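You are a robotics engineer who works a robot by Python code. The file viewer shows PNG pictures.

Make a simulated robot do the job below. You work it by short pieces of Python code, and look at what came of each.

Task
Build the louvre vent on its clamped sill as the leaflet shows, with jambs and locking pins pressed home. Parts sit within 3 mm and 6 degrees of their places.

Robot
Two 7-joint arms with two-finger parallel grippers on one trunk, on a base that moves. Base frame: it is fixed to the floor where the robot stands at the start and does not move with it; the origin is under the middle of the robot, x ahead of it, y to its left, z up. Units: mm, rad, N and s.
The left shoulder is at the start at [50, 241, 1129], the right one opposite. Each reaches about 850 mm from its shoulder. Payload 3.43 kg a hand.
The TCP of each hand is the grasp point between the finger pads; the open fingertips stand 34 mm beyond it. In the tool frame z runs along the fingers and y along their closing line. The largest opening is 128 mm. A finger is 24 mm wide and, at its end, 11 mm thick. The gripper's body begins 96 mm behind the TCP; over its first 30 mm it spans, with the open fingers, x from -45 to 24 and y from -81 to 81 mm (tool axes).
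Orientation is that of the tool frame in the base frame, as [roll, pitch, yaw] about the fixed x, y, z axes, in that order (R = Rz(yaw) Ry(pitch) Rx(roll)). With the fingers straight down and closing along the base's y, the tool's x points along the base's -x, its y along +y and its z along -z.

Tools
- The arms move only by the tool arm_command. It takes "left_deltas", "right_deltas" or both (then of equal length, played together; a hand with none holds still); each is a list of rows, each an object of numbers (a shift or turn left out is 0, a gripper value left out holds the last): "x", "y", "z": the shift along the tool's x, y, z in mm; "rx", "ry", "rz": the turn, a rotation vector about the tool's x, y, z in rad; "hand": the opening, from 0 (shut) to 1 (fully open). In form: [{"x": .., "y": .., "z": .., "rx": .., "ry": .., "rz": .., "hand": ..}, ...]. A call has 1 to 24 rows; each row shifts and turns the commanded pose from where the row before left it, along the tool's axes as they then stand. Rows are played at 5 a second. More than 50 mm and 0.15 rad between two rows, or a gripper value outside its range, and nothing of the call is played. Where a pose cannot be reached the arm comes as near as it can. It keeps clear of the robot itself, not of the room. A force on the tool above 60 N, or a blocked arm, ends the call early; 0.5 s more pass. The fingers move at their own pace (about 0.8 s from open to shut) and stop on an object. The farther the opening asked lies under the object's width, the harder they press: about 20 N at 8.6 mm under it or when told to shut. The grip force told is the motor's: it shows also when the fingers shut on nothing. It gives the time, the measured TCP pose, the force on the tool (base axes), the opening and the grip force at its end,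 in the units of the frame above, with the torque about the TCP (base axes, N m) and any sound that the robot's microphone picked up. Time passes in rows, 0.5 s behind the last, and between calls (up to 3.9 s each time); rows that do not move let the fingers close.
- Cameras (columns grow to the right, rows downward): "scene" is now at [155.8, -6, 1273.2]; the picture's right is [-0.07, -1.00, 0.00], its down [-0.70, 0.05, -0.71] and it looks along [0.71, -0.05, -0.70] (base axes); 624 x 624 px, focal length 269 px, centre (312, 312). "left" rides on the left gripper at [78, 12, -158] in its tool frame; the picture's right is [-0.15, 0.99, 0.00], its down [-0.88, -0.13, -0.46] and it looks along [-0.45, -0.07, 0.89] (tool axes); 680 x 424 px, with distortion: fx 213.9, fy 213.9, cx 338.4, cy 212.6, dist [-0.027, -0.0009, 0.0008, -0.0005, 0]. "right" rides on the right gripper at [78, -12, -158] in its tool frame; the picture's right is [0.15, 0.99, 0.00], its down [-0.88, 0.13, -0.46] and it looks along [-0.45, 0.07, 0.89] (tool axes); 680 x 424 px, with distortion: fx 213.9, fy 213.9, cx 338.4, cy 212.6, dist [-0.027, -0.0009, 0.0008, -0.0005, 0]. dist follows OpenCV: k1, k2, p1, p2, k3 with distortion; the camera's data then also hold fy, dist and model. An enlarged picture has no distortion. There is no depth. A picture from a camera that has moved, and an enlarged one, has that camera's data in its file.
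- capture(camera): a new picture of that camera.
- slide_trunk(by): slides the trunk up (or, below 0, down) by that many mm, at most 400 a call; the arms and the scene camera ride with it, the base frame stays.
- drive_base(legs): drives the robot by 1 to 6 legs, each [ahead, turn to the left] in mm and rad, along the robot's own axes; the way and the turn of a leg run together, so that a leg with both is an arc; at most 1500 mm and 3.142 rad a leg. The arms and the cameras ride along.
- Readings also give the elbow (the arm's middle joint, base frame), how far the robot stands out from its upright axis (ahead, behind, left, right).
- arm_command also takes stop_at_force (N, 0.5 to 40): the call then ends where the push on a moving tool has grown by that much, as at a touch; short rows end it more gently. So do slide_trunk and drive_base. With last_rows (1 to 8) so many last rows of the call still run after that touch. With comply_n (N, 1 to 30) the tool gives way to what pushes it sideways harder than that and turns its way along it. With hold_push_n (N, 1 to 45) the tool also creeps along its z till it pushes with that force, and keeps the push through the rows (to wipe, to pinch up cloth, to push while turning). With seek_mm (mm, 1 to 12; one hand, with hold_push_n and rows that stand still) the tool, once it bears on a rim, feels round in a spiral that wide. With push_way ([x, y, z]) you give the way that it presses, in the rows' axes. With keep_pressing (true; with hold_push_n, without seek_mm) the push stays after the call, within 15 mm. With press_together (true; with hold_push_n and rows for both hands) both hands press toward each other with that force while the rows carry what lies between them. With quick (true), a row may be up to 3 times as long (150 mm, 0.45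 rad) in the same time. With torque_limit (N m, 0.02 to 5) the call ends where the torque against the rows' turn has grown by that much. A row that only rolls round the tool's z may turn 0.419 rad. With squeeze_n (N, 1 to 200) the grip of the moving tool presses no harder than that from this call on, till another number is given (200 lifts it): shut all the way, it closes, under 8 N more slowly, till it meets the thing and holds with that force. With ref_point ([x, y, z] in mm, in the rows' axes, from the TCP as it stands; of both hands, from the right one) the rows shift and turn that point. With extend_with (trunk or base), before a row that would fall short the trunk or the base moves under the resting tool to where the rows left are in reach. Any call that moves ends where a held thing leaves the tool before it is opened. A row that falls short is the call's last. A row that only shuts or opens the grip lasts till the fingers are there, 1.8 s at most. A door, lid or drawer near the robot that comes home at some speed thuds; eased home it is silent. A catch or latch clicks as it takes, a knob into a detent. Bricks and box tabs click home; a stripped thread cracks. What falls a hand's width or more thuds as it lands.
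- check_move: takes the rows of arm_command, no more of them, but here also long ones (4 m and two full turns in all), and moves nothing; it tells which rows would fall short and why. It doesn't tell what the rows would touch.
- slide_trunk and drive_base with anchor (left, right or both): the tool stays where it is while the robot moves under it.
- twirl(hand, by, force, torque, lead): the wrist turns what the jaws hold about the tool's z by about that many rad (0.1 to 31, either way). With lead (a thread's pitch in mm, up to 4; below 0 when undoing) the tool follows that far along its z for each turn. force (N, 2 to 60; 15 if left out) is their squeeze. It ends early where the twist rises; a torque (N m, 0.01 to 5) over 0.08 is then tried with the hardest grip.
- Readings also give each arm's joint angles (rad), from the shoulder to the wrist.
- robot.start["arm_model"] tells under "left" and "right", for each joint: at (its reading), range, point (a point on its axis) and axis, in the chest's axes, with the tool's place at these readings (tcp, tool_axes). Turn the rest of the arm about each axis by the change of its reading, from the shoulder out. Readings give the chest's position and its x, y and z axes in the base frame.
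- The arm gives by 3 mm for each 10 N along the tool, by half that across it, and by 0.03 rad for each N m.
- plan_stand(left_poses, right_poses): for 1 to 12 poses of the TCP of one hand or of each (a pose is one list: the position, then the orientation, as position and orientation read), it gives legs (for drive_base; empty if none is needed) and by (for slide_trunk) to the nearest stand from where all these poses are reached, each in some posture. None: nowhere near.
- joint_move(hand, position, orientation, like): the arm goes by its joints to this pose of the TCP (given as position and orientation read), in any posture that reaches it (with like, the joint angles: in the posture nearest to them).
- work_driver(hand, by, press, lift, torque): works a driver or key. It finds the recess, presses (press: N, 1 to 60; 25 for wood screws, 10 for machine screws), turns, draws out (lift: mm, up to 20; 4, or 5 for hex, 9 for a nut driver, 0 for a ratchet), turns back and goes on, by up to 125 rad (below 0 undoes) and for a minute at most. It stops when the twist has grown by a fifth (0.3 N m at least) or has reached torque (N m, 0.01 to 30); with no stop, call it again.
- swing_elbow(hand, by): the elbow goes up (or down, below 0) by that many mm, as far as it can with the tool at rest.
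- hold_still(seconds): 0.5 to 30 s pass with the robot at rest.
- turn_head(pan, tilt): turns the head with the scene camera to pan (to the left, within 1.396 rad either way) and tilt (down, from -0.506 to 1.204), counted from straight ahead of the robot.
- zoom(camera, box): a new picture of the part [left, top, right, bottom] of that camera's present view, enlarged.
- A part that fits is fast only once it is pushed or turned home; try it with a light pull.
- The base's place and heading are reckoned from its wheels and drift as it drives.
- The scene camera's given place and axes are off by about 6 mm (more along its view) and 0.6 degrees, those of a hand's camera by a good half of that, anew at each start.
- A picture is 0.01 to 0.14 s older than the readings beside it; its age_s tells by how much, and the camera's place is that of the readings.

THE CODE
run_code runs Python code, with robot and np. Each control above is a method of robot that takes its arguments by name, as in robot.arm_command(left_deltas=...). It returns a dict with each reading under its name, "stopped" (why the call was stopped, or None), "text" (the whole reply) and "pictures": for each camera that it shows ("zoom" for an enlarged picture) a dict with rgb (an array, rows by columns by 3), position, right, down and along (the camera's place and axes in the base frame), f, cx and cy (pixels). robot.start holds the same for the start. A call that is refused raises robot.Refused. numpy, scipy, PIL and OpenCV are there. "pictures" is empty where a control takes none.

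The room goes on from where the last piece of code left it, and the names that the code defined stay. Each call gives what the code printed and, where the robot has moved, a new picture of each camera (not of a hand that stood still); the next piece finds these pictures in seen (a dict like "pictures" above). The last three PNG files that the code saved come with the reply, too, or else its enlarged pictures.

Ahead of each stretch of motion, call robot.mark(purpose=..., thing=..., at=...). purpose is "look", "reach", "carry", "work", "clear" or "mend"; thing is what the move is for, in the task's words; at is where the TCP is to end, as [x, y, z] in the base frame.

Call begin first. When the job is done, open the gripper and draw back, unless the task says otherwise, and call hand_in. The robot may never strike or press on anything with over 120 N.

Request:
begin()

```text
The code runs in /workdir/runs/start0.
time_s: 0.0
left_position: [432.0, 84.1, 1113.4]
left_orientation: [-3.14, 0.001, -3.14]
left_force: [-0.6, 0.1, -0.6]
left_moment: [0.03, 0.03, 0.02]
left_gripper_width: 127.6
left_gripper_force: 0.0
left_joint angles: [2.077, 0.407, -1.546, 1.525, -1.108, 1.805, -1.96]
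left_elbow: [304.1, 345.7, 1271.0]
right_position: [261.3, -157.6, 1140.2]
right_orientation: [-3.141, 0.0, 3.141]
right_force: [-0.1, 0.0, 0.2]
right_moment: [0.02, -0.01, 0.02]
right_gripper_width: 127.9
right_gripper_force: 0.0
right_joint angles: [-0.241, 2.463, 1.04, 2.105, -0.539, 1.534, -2.026]
right_elbow: [121.9, -420.1, 1367.3]
trunk travel left (down, up): [-300.0, 101.0]
robot x, y, heading: [2.5, -2.7, 0.003]
stands out: [478.0, 280.0, 405.0, 492.0]
chest position: [-0.0, 1.1, 1129.8]
chest axes: [[1.0, 0.0, 0.0], [0.0, 1.0, 0.0], [0.0, 0.0, 1.0]]
head pan, tilt: [-0.07, 0.775]
at 0 s; pictures: scene, right, left
```

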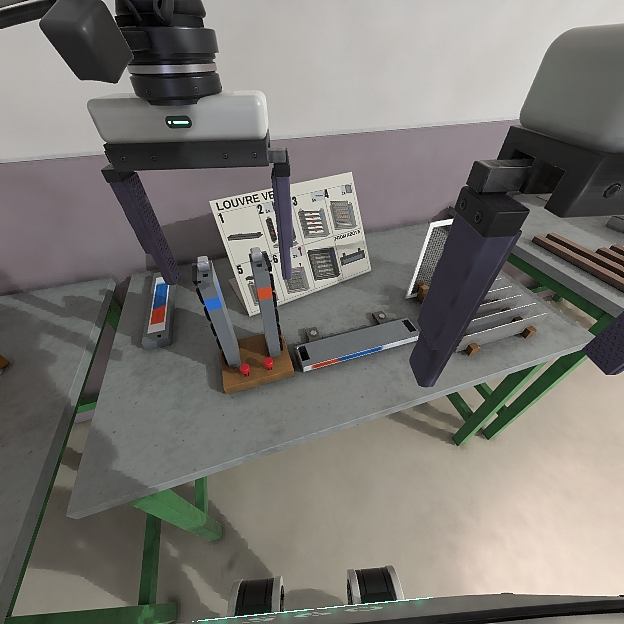

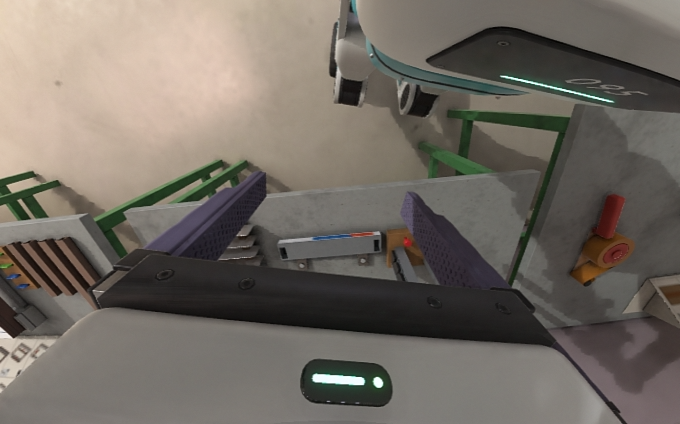

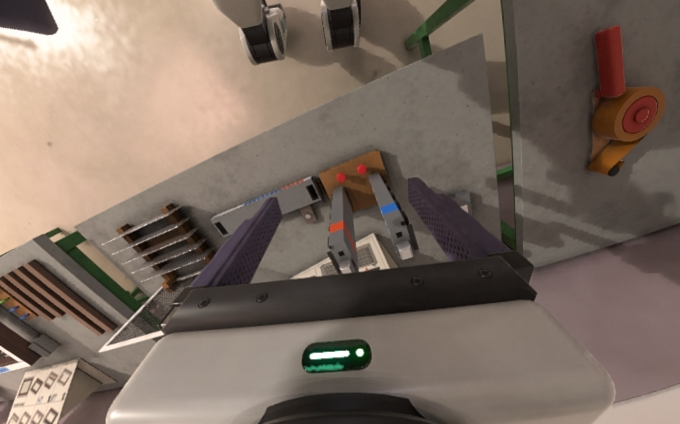

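```python
from PIL import Image
def save(p,name):
    Image.fromarray(np.asarray(p['rgb'] if isinstance(p,dict) else p)).save(name)
print(robot.start.keys())
r=robot.zoom(camera='scene',box=[205,160,375,330]); print(r['text']); z1=r['pictures']['zoom']; save(z1,'z1.png'); print({k:v for k,v in z1.items() if k!='rgb'}, z1['rgb'].shape)
r=robot.zoom(camera='scene',box=[130,235,310,415]); z2=r['pictures']['zoom']; save(z2,'z2.png')
r=robot.zoom(camera='scene',box=[280,270,440,430]); z3=r['pictures']['zoom']; save(z3,'z3.png')
```

```text
dict_keys(['stopped', 'text', 'time_s', 'left_position', 'left_orientation', 'left_force', 'left_moment', 'left_gripper_width', 'left_gripper_force', 'left_joint angles', 'left_elbow', 'right_position', 'right_orientation', 'right_force', 'right_moment', 'right_gripper_width', 'right_gripper_force', 'right_joint angles', 'right_elbow', 'trunk travel left (down, up)', 'robot x, y, heading', 'stands out', 'chest position', 'chest axes', 'head pan, tilt', 'pictures', 'arm_model'])
3.67 times; it has an f, cx and cy of its own
{'position': array([ 155.8,   -6. , 1273.2]), 'right': array([-0.0695, -0.9976,  0.    ]), 'down': array([-0.6981,  0.0487, -0.7144]), 'along': array([ 0.7126, -0.0497, -0.6998]), 'f': 986.5, 'cx': 392.8, 'cy': 557.9, 'age_s': 0.049} (624, 624, 3)
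at 0 s; pictures: z1.png, z2.png, z3.png
```

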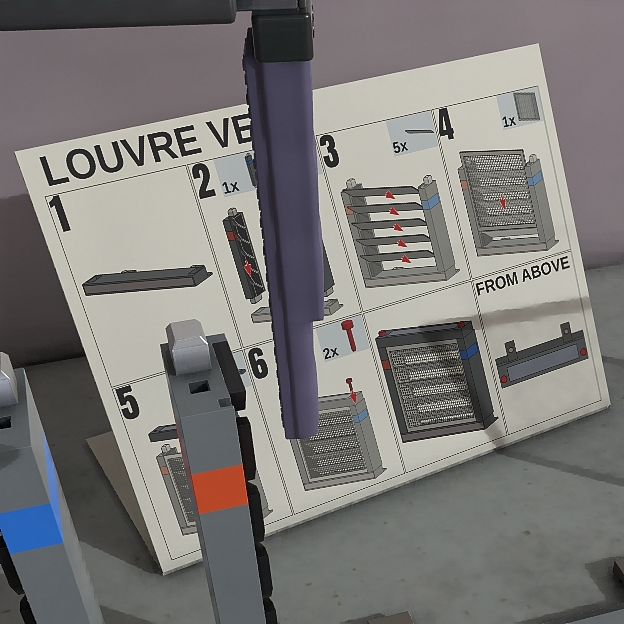

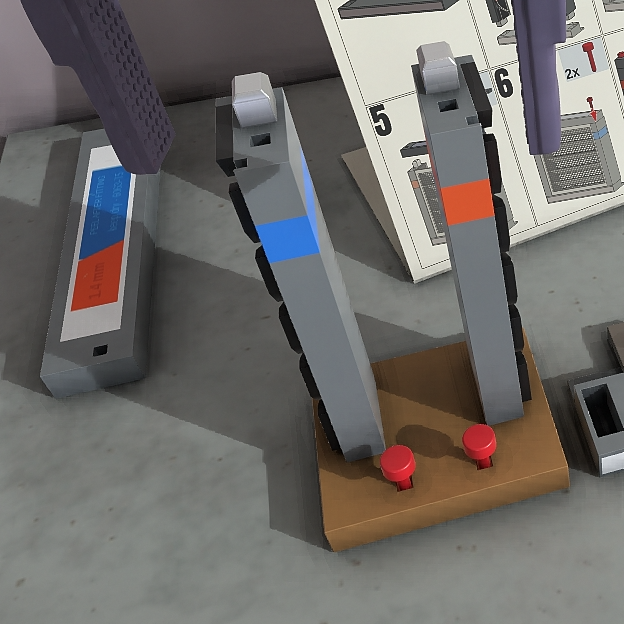

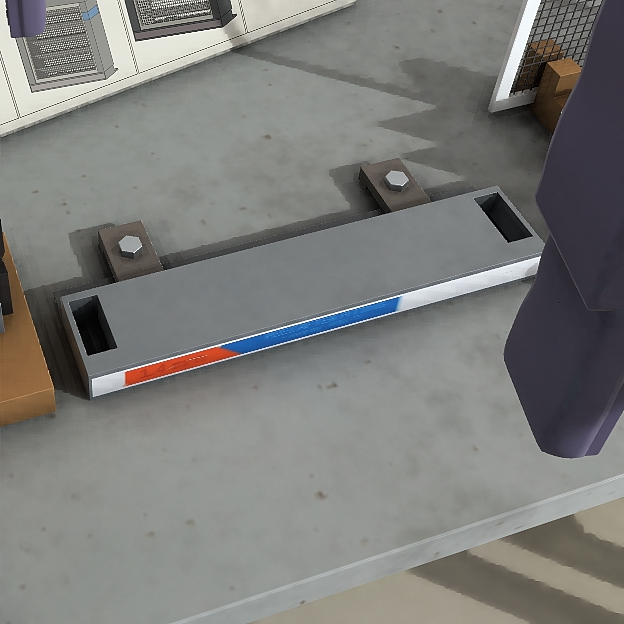

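```python
def Z(box,name,cam='scene',up=1):
    r=robot.zoom(camera=cam,box=box); z=r['pictures']['zoom']; 
    im=Image.fromarray(z['rgb']); 
    if up!=1: im=im.resize((int(im.width*up),int(im.height*up)),Image.LANCZOS)
    im.save(name); return z
a=Z([285,175,365,255],'z1.png',up=1.6)
b=Z([295,225,375,305],'z2.png',up=1.6)
c=Z([215,185,305,275],'z3.png',up=1.6)
```

```text
at 0 s; pictures: z1.png, z2.png, z3.png
```

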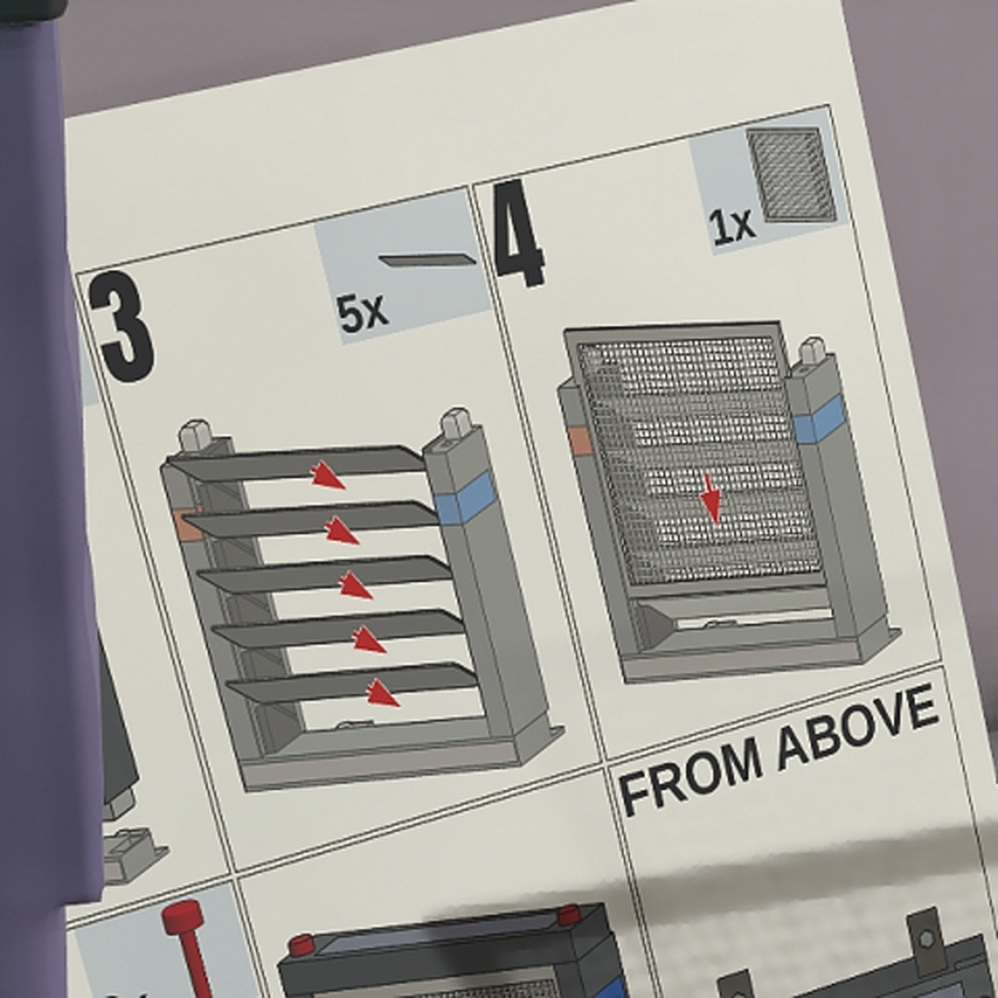

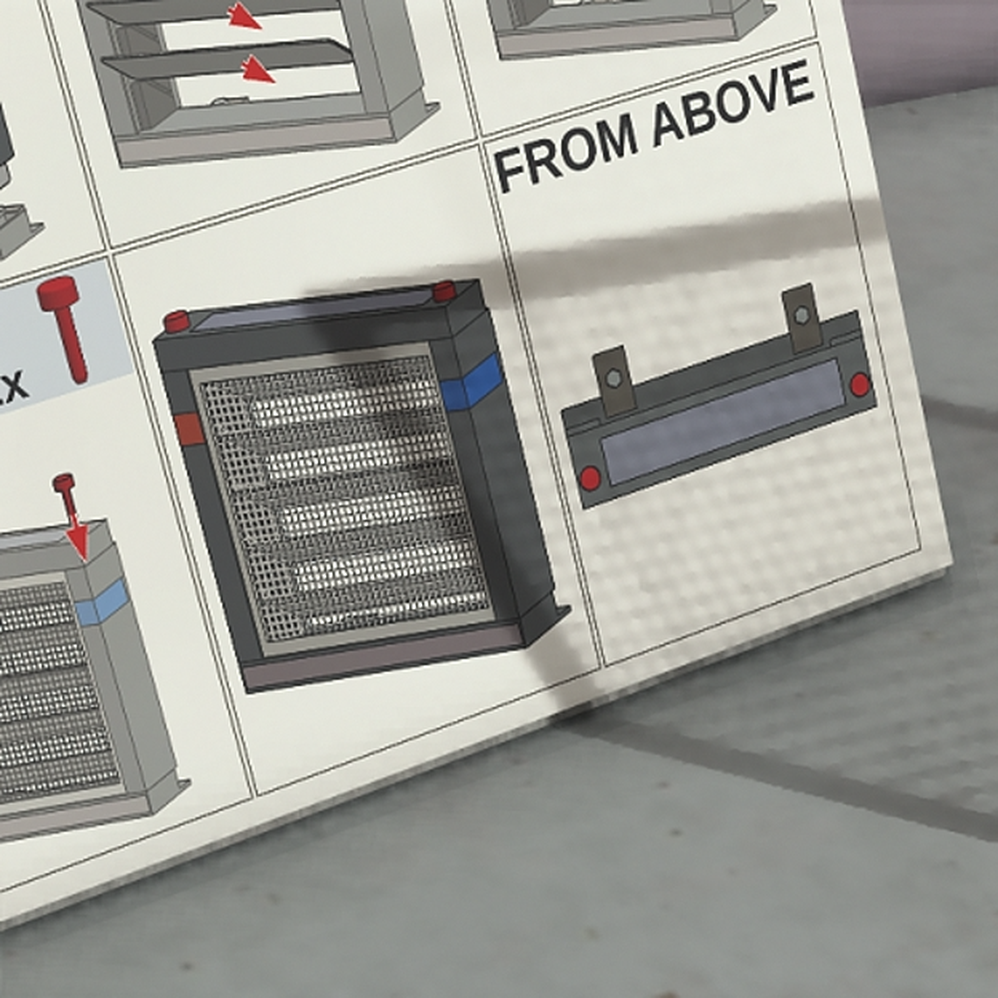

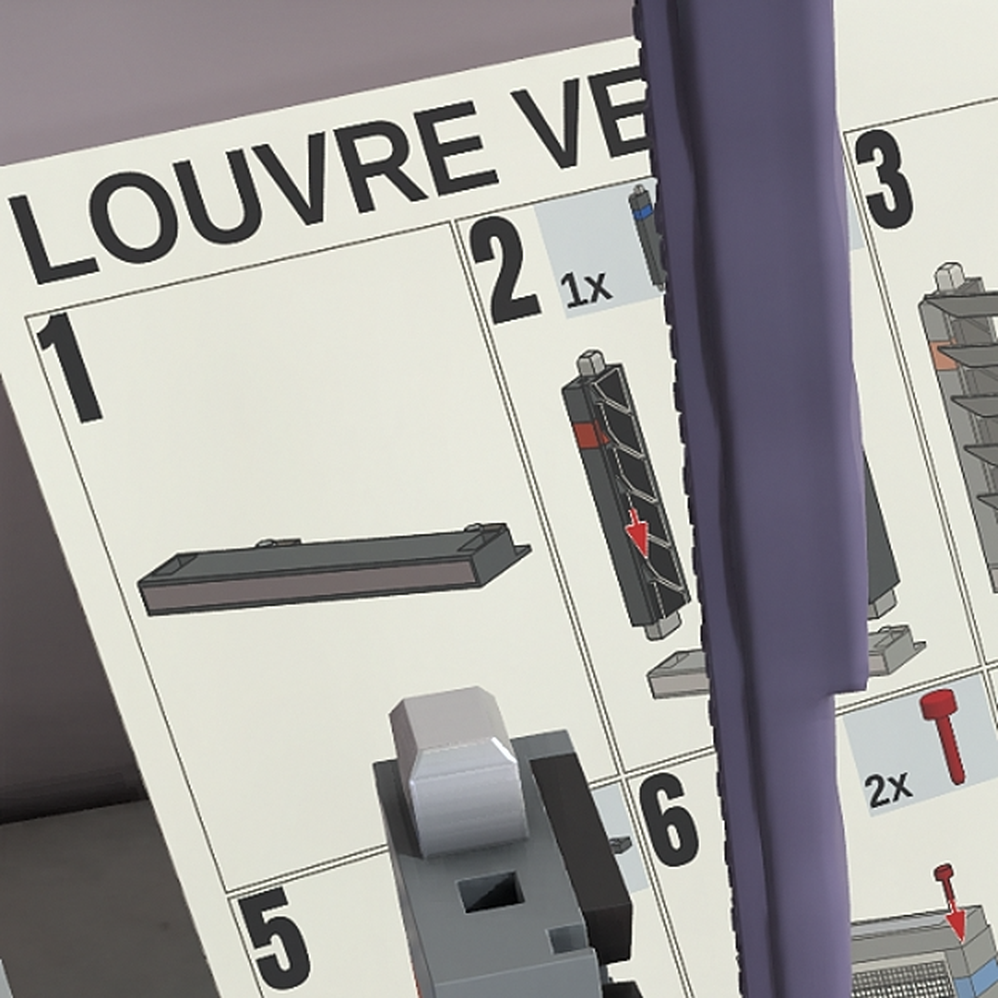

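```python
a=Z([395,205,565,375],'z1.png',up=1.6)
b=Z([80,180,260,360],'z2.png',cam='left',up=1.5)
c=Z([200,130,480,300],'z3.png',cam='left',up=1.5)
print(b['rgb'].shape,c['rgb'].shape)
print(robot.start['arm_model'])
```

```text
(423, 680, 3) (423, 680, 3)
{'left': {'at': [2.07642, 0.40631, -1.54584, 1.52559, -1.10759, 1.80519, -1.95966], 'range': [[-1.15192, 2.96706], [-0.40143, 2.56563], [-2.56563, 2.56563], [0.03491, 2.51327], [-2.86234, 2.86234], [-2.00713, 2.00713], [-3.00197, 3.00197]], 'point': [[50.0, 176.7, 0.0], [50.0, 241.1, 0.0], [124.7, 277.9, 41.4], [305.8, 345.3, 142.2], [357.0, 267.7, 173.3], [432.4, 84.2, 220.8], [432.4, 84.1, 165.8]], 'axis': [[0.0, -1.0, 0.0], [-0.4843, 0.0, 0.8749], [-0.8037, -0.3952, -0.4449], [0.4928, -0.023, -0.8698], [-0.3695, 0.8995, -0.2331], [0.925, 0.38, 0.0004], [-0.0007, 0.0007, 1.0]], 'slides': [False, False, False, False, False, False, False], 'tcp': [432.6, 84.0, -15.2], 'tool_axes': [[-1.0, -0.001, -0.0007], [-0.001, 1.0, -0.0007], [0.0007, -0.0007, -1.0]]}, 'right': {'at': [-0.24068, 2.46283, 1.03987, 2.10539, -0.54018, 1.53397, -2.0265], 'range': [[-1.15192, 2.96706], [-0.40143, 2.56563], [-2.56563, 2.56563], [0.03491, 2.51327], [-2.86234, 2.86234], [-2.00713, 2.00713], [-3.00197, 3.00197]], 'point': [[50.0, -176.8, 0.0], [50.0, -241.2, 0.0], [67.2, -299.5, 70.3], [119.9, -422.3, 242.4], [171.6, -340.2, 256.1], [261.3, -157.1, 248.6], [261.3, -157.1, 193.6]], 'axis': [[0.0, -1.0, 0.0], [-0.9712, 0.0, 0.2383], [0.1855, -0.6278, 0.756], [-0.7617, 0.3941, 0.5142], [0.4397, 0.8974, -0.0365], [-0.898, 0.44, 0.0003], [-0.0002, 0.0004, -1.0]], 'slides': [False, False, False, False, False, False, False], 'tcp': [261.3, -157.0, 12.6], 'tool_axes': [[-1.0, -0.0002, 0.0002], [-0.0002, 1.0, 0.0004], [-0.0002, 0.0004, -1.0]]}}
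at 0 s; pictures: z1.png, z2.png, z3.png
```

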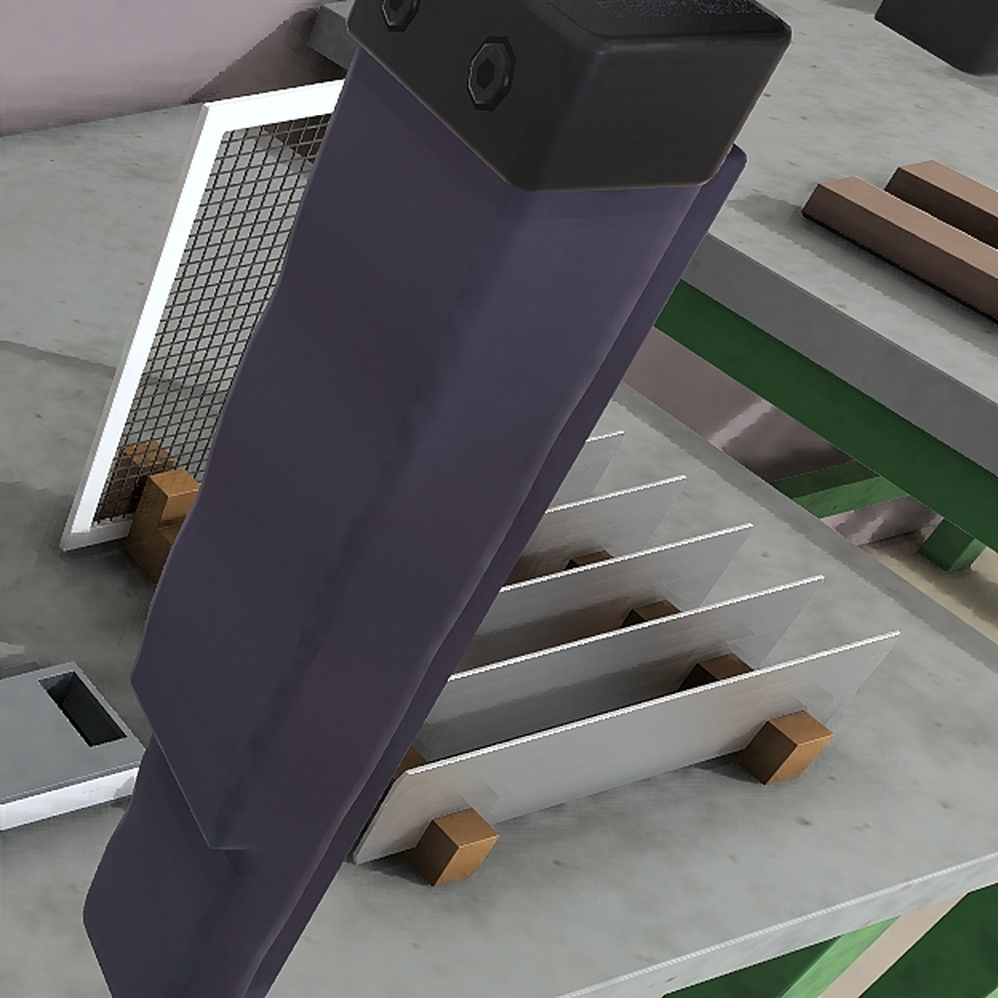

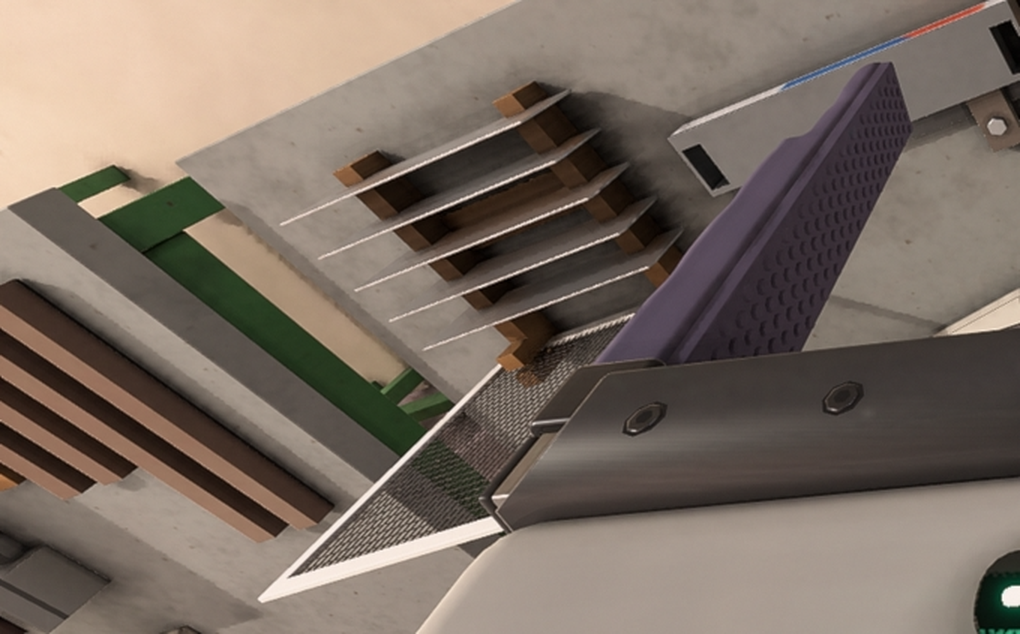

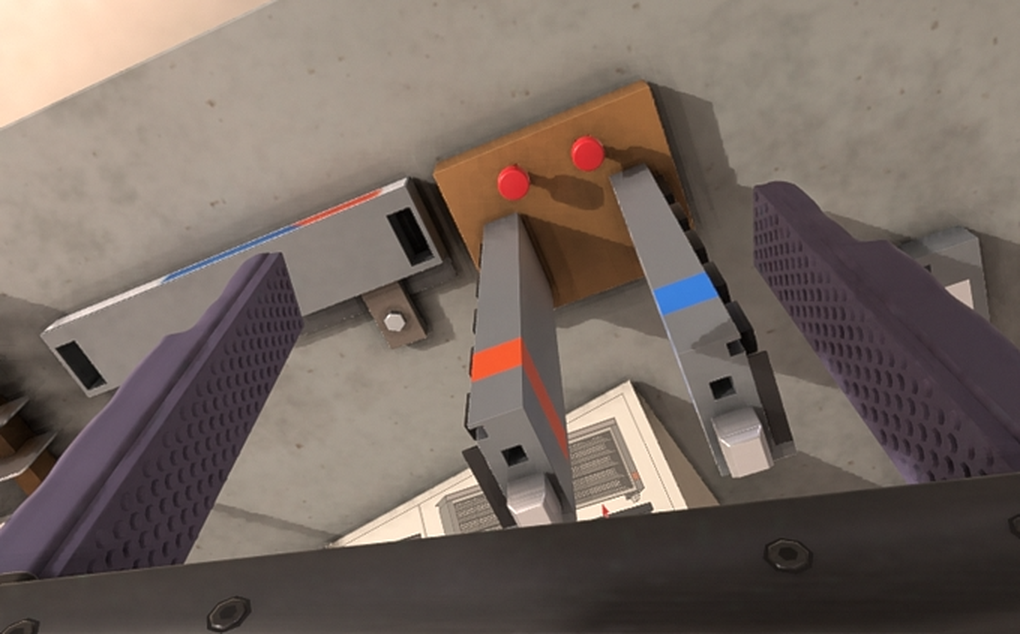

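```python
import cv2
from scipy.spatial.transform import Rotation as Rot
np.set_printoptions(precision=2,suppress=True,linewidth=150)
def ray(p,u,v):
    if 'dist' in p and p['dist'] is not None:
        K=np.array([[p['f'],0,p['cx']],[0,p.get('fy',p['f']),p['cy']],[0,0,1.]])
        x,y=cv2.undistortPoints(np.array([[[u,v]]],float),K,np.array(p['dist'],float))[0,0]
    else:
        x=(u-p['cx'])/p['f']; y=(v-p['cy'])/p['f']
    d=np.array(p['along'])+x*np.array(p['right'])+y*np.array(p['down'])
    return np.array(p['position'],float),d/np.linalg.norm(d)
def onz(p,u,v,z):
    o,d=ray(p,u,v); return o+d*(z-o[2])/d[2]
def tri(*obs):
    A=np.zeros((3,3));b=np.zeros(3);rs=[]
    for p,u,v in obs:
        o,d=ray(p,u,v);M=np.eye(3)-np.outer(d,d);A+=M;b+=M@o;rs.append((o,M))
    X=np.linalg.solve(A,b)
    return X,[round(float(np.linalg.norm(M@(X-o))),1) for o,M in rs]
def proj(p,X):
    X=np.atleast_2d(np.array(X,float))-np.array(p['position'])
    x=X@np.array(p['right']);y=X@np.array(p['down']);z=X@np.array(p['along'])
    x=x/z;y=y/z
    if 'dist' in p and p['dist'] is not None:
        k1,k2,p1,p2,k3=p['dist'];r2=x*x+y*y;k=1+k1*r2+k2*r2**2+k3*r2**3
        x,y=x*k+2*p1*x*y+p2*(r2+2*x*x),y*k+p1*(r2+2*y*y)+2*p2*x*y
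    return np.stack([x*p['f']+p['cx'],y*p.get('fy',p['f'])+p['cy']],1)
def Z(box,name=None,cam='scene',up=1):
    r=robot.zoom(camera=cam,box=[int(round(b)) for b in box]); z=r['pictures']['zoom']
    if up!=1:
        z=dict(z); im=Image.fromarray(z['rgb']); im=im.resize((int(round(im.width*up)),int(round(im.height*up))),Image.LANCZOS)
        z['rgb']=np.asarray(im); z['f']*=up; z['cx']=(z['cx']+.5)*up-.5; z['cy']=(z['cy']+.5)*up-.5
        if 'fy' in z: z['fy']*=up
    if name: save(z,name)
    return z
S0=robot.start['pictures']
for k,v in S0.items(): print(k,{a:b for a,b in v.items() if a!='rgb'})
s1=Z([185,240,315,400],'z1.png',up=1.5)
l1=Z([300,140,440,280],'z2.png',cam='left',up=1.5)
r1=Z([270,210,430,300],'z3.png',cam='right',up=1.5)
for v in (s1,l1,r1): print({a:b for a,b in v.items() if a!='rgb'},v['rgb'].shape)
```

```text
scene {'position': array([ 155.8,   -6. , 1273.2]), 'right': array([-0.07, -1.  ,  0.  ]), 'down': array([-0.7 ,  0.05, -0.71]), 'along': array([ 0.71, -0.05, -0.7 ]), 'f': 268.8, 'cx': 312.0, 'cy': 312.0, 'age_s': 0.049}
right {'position': array([ 183.3, -169.4, 1299.1]), 'right': array([-0.15,  0.99,  0.  ]), 'down': array([0.88, 0.13, 0.46]), 'along': array([ 0.45,  0.07, -0.89]), 'f': 213.9, 'cx': 338.4, 'cy': 212.6, 'fy': 213.9, 'dist': array([-0.03, -0.  ,  0.  , -0.  ,  0.  ]), 'model': 'radial', 'age_s': 0.027}
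left {'position': array([ 355.2,   93.7, 1271.9]), 'right': array([ 0.14,  0.99, -0.  ]), 'down': array([ 0.88, -0.13,  0.46]), 'along': array([ 0.45, -0.07, -0.89]), 'f': 213.9, 'cx': 338.4, 'cy': 212.6, 'fy': 213.9, 'dist': array([-0.03, -0.  ,  0.  , -0.  ,  0.  ]), 'model': 'radial', 'age_s': 0.038}
{'position': array([ 155.8,   -6. , 1273.2]), 'right': array([-0.07, -1.  ,  0.  ]), 'down': array([-0.7 ,  0.05, -0.71]), 'along': array([ 0.71, -0.05, -0.7 ]), 'f': 1572.3000000000002, 'cx': 830.9499999999999, 'cy': 421.45000000000005, 'age_s': 0.049} (936, 936, 3)
{'position': array([ 355.2,   93.7, 1271.9]), 'right': array([ 0.14,  0.99, -0.  ]), 'down': array([ 0.88, -0.13,  0.46]), 'along': array([ 0.45, -0.07, -0.89]), 'f': 960.4499999999999, 'cx': 365.95000000000005, 'cy': 329.79999999999995, 'age_s': 0.038} (634, 1020, 3)
{'position': array([ 183.3, -169.4, 1299.1]), 'right': array([-0.15,  0.99,  0.  ]), 'down': array([0.88, 0.13, 0.46]), 'along': array([ 0.45,  0.07, -0.89]), 'f': 1352.4, 'cx': 434.95000000000005, 'cy': 47.2, 'age_s': 0.027} (634, 1020, 3)
at 0 s; pictures: z1.png, z2.png, z3.png
```

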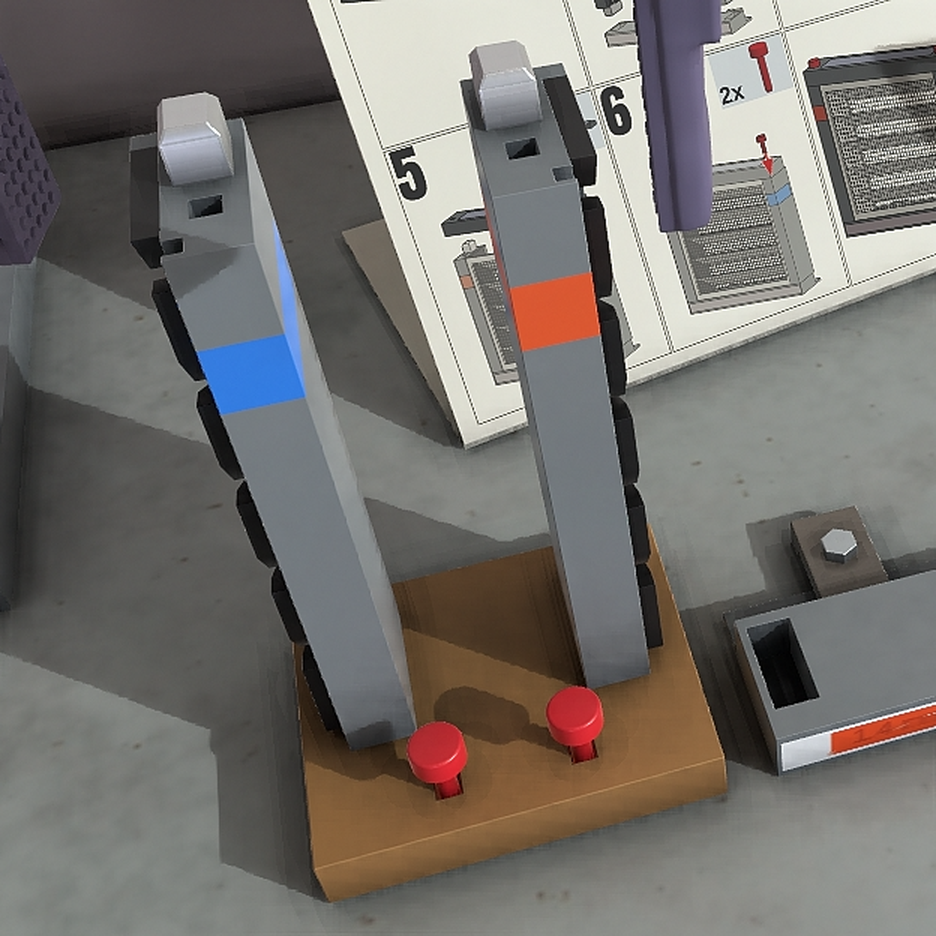

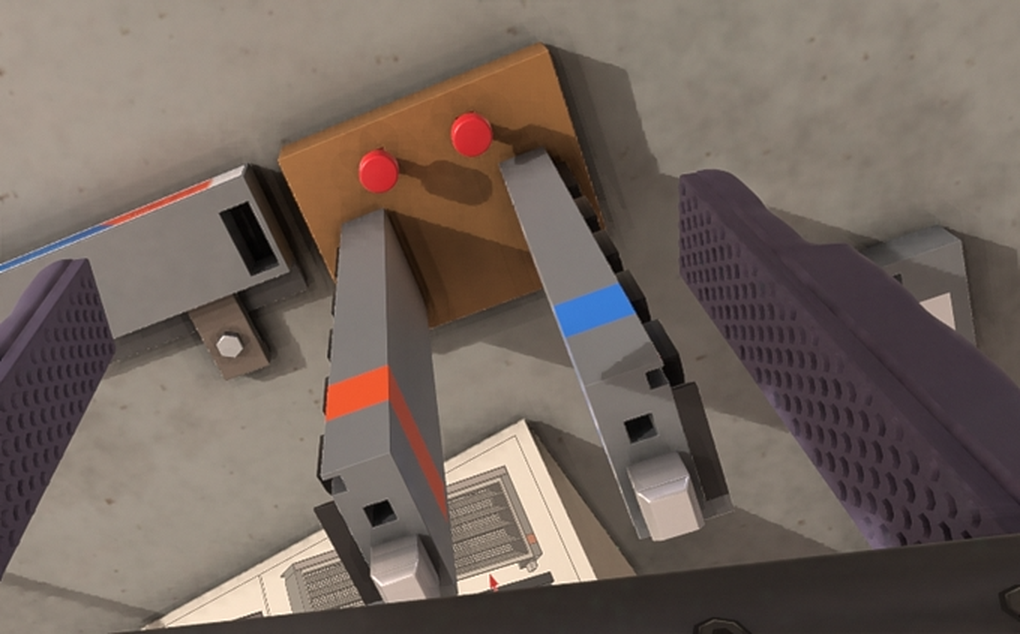

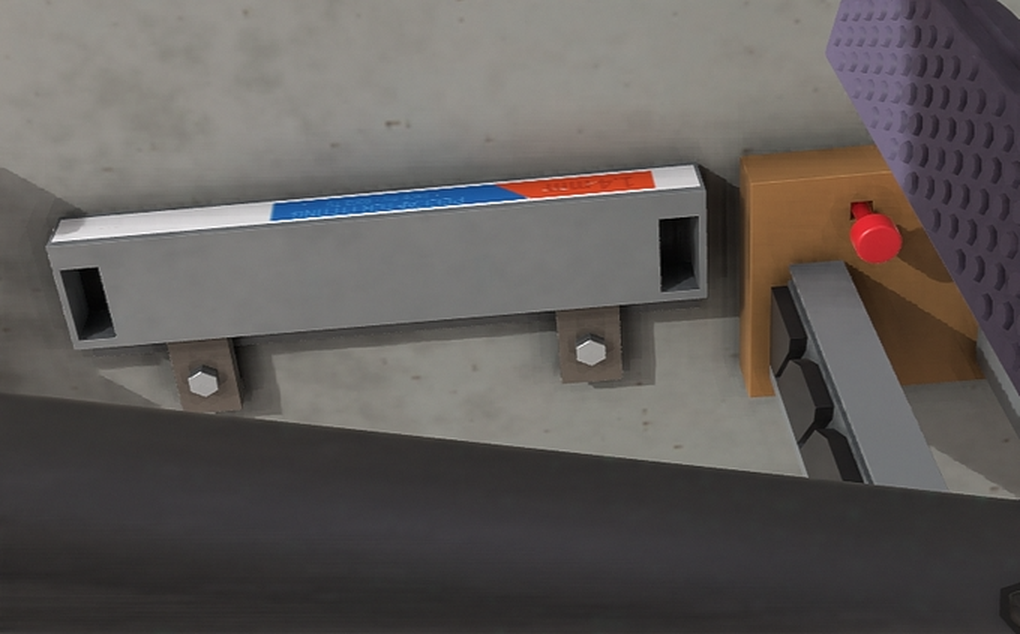

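```python
print('boltL',tri((s1,839,543),(l1,229,345),(r1,591,351)))
print('boltL',tri((l1,229,345),(r1,591,351)))
print('pinR',tri((s1,575,709),(l1,378,173),(r1,878,241)))
print('pinR',tri((l1,378,173),(r1,878,241)))
print('pinL',tri((s1,437,745),(l1,472,136)))
print('red hole',tri((s1,522,149),(l1,380,513)))
print('blue hole',tri((s1,205,207),(l1,639,427)))
print('red top front outer',tri((s1,498,194),(l1,390,453)))
print('red top front inner',tri((s1,577,180),(l1,324,474)))
print('blue top front outer',tri((s1,252,244),(l1,583,386)))
print('blue top front inner',tri((s1,162,258),(l1,657,366)))
print('sill mort L: near-left',tri((s1,772,708),(l1,246,202),(r1,698,216)))
print('sill mort L: near-right',tri((s1,819,697),(l1,219,211),(r1,659,219)))
print('sill mort L: far-left',tri((s1,746,628),(l1,278,264),(r1,698,288)))
print('sill mort L: far-right',tri((s1,790,618),(l1,251,275),(r1,661,291)))
print('sill top near-left',tri((s1,779,743),(l1,245,175),(r1,703,189)))
print('sill bottom near-left',tri((s1,781,773),(l1,246,165),(r1,697,165)))
print('block top near-right',tri((s1,724,758),(l1,279,160),(r1,748,183)))
print('block top near-left',tri((s1,314,869),(l1,548,52)))
```

```text
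boltL (array([610.12, -31.48, 761.34]), [11.2, 4.8, 6.7])
boltL (array([610.65, -26.52, 766.39]), [0.4, 0.4])
pinR (array([504.41,  73.78, 796.29]), [10.7, 5.1, 6.4])
pinR (array([505.35,  78.37, 800.3 ]), [1.5, 1.5])
pinL (array([507.97, 125.24, 761.58]), [4.7, 4.7])
red hole (array([579.8 ,  64.68, 983.7 ]), [1.9, 1.9])
blue hole (array([555.01, 159.99, 984.27]), [2.9, 2.9])
red top front outer (array([553.24,  70.99, 985.1 ]), [3.1, 3.1])
red top front inner (array([558.26,  46.56, 985.7 ]), [2.5, 2.5])
blue top front outer (array([534.49, 141.3 , 985.14]), [2.5, 2.5])
blue top front inner (array([530.26, 166.68, 984.82]), [2.5, 2.5])
sill mort L: near-left (array([518.88,  -0.1 , 770.15]), [9.7, 4.3, 6.0])
sill mort L: near-right (array([523.06, -17.46, 769.24]), [10.5, 4.7, 6.2])
sill mort L: far-left (array([558.3 ,   9.51, 770.7 ]), [10.3, 4.5, 6.2])
sill mort L: far-right (array([563.16,  -7.71, 769.72]), [11.1, 5.0, 6.5])
sill top near-left (array([505.84,  -0.16, 765.49]), [11.4, 5.1, 6.6])
sill bottom near-left (array([504.57,  -0.73, 747.57]), [11.3, 5.1, 6.8])
block top near-right (array([500.33,  20.28, 765.08]), [10.5, 4.7, 6.1])
block top near-left (array([475.58, 173.19, 732.24]), [4.5, 4.5])
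at 0 s; pictures: none, as the robot has not moved
```

```python
sc,L0,R0=S0['scene'],S0['left'],S0['right']
for nm,(u,v) in dict(nl=(60,243),nr=(51,244)).items(): pass
pts={'sill nl':tri((l1,245,175),(r1,703,189)),'sill nl bottom':tri((l1,246,165),(r1,697,165)),'sill fl':tri((l1,292,275),(r1,707,297)),'block nr':tri((l1,279,160),(r1,748,183))}
for k,v in pts.items(): print(k,v)
zs=773
for nm,(u,v) in dict(nl=(703,189),fl=(707,297),nr=(48,245),fr=(75,349)).items(): print('sill',nm,onz(r1,u,v,zs))
zt=750
print('table corners scene',onz(sc,66,513,zt),onz(sc,592,340,zt),onz(sc,131,273,zt))
print('table corners left',onz(L0,484,35,zt),onz(L0,75,225,zt))
print('table corners right',onz(R0,540,171,zt),onz(R0,124,210,zt))
print('head',onz(sc,141,341,773),onz(sc,170,337,773),onz(sc,153,273,773))
print('slat front ends',onz(sc,465,336,800),onz(sc,548,313,800))
print('slats L cam',[onz(L0,*p,800) for p in [(101,245),(163,214),(131,274),(186,246)]])
print('screen',tri((sc,430,222),(L0,165,305)), onz(sc,406,298,750))
print('leaflet',onz(sc,250,316,750),onz(sc,371,270,750))
print('wheels',onz(sc,257,580,100),onz(sc,372,570,100),onz(L0,262,60,50),onz(L0,342,45,50))
Image.fromarray(sc['rgb']).resize((1248,1248),Image.LANCZOS).save('z1.png')
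Image.fromarray(L0['rgb']).resize((1360,848),Image.LANCZOS).save('z2.png')
Image.fromarray(R0['rgb']).resize((1360,848),Image.LANCZOS).save('z3.png')
```

```text
sill nl (array([507.22,   4.99, 769.52]), [0.1, 0.1])
sill nl bottom (array([505.89,   4.23, 752.37]), [1.1, 1.1])
sill fl (array([567.31,  20.5 , 771.78]), [1.2, 1.2])
block nr (array([501.49,  24.92, 769.1 ]), [0.4, 0.4])
sill nl [504.95   3.9  773.  ]
sill fl [565.15  20.43 773.  ]
sill nr [ 580.82 -294.93  773.  ]
sill fr [ 641.76 -280.67  773.  ]
table corners scene [263.57 375.46 750.  ] [ 539.3  -738.41  750.  ] [911.17 533.73 750.  ]
table corners left [271.43 396.32 750.  ] [ 547.59 -723.89  750.  ]
table corners right [257.32 391.49 750.  ] [ 545.02 -753.84  750.  ]
head [594.59 374.   773.  ] [602.56 308.54 773.  ] [873.19 441.49 773.  ]
slat front ends [ 534.26 -385.99  800.  ] [ 592.98 -629.37  800.  ]
slats L cam [array([ 599.23, -613.43,  800.  ]), array([ 534.36, -381.81,  800.  ]), array([ 709.8 , -588.72,  800.  ]), array([ 636.12, -368.99,  800.  ])]
screen (array([ 620.63, -257.17, 1029.37]), [10.9, 10.9]) [ 728.01 -322.72  750.  ]
leaflet [684.75 127.39 750.  ] [ 873.14 -251.76  750.  ]
wheels [181.39 162.64 100.  ] [ 178.69 -197.06  100.  ] [ 113.69 -239.19   50.  ] [112.43 145.84  50.  ]
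at 0 s; pictures: z1.png, z2.png, z3.png
```

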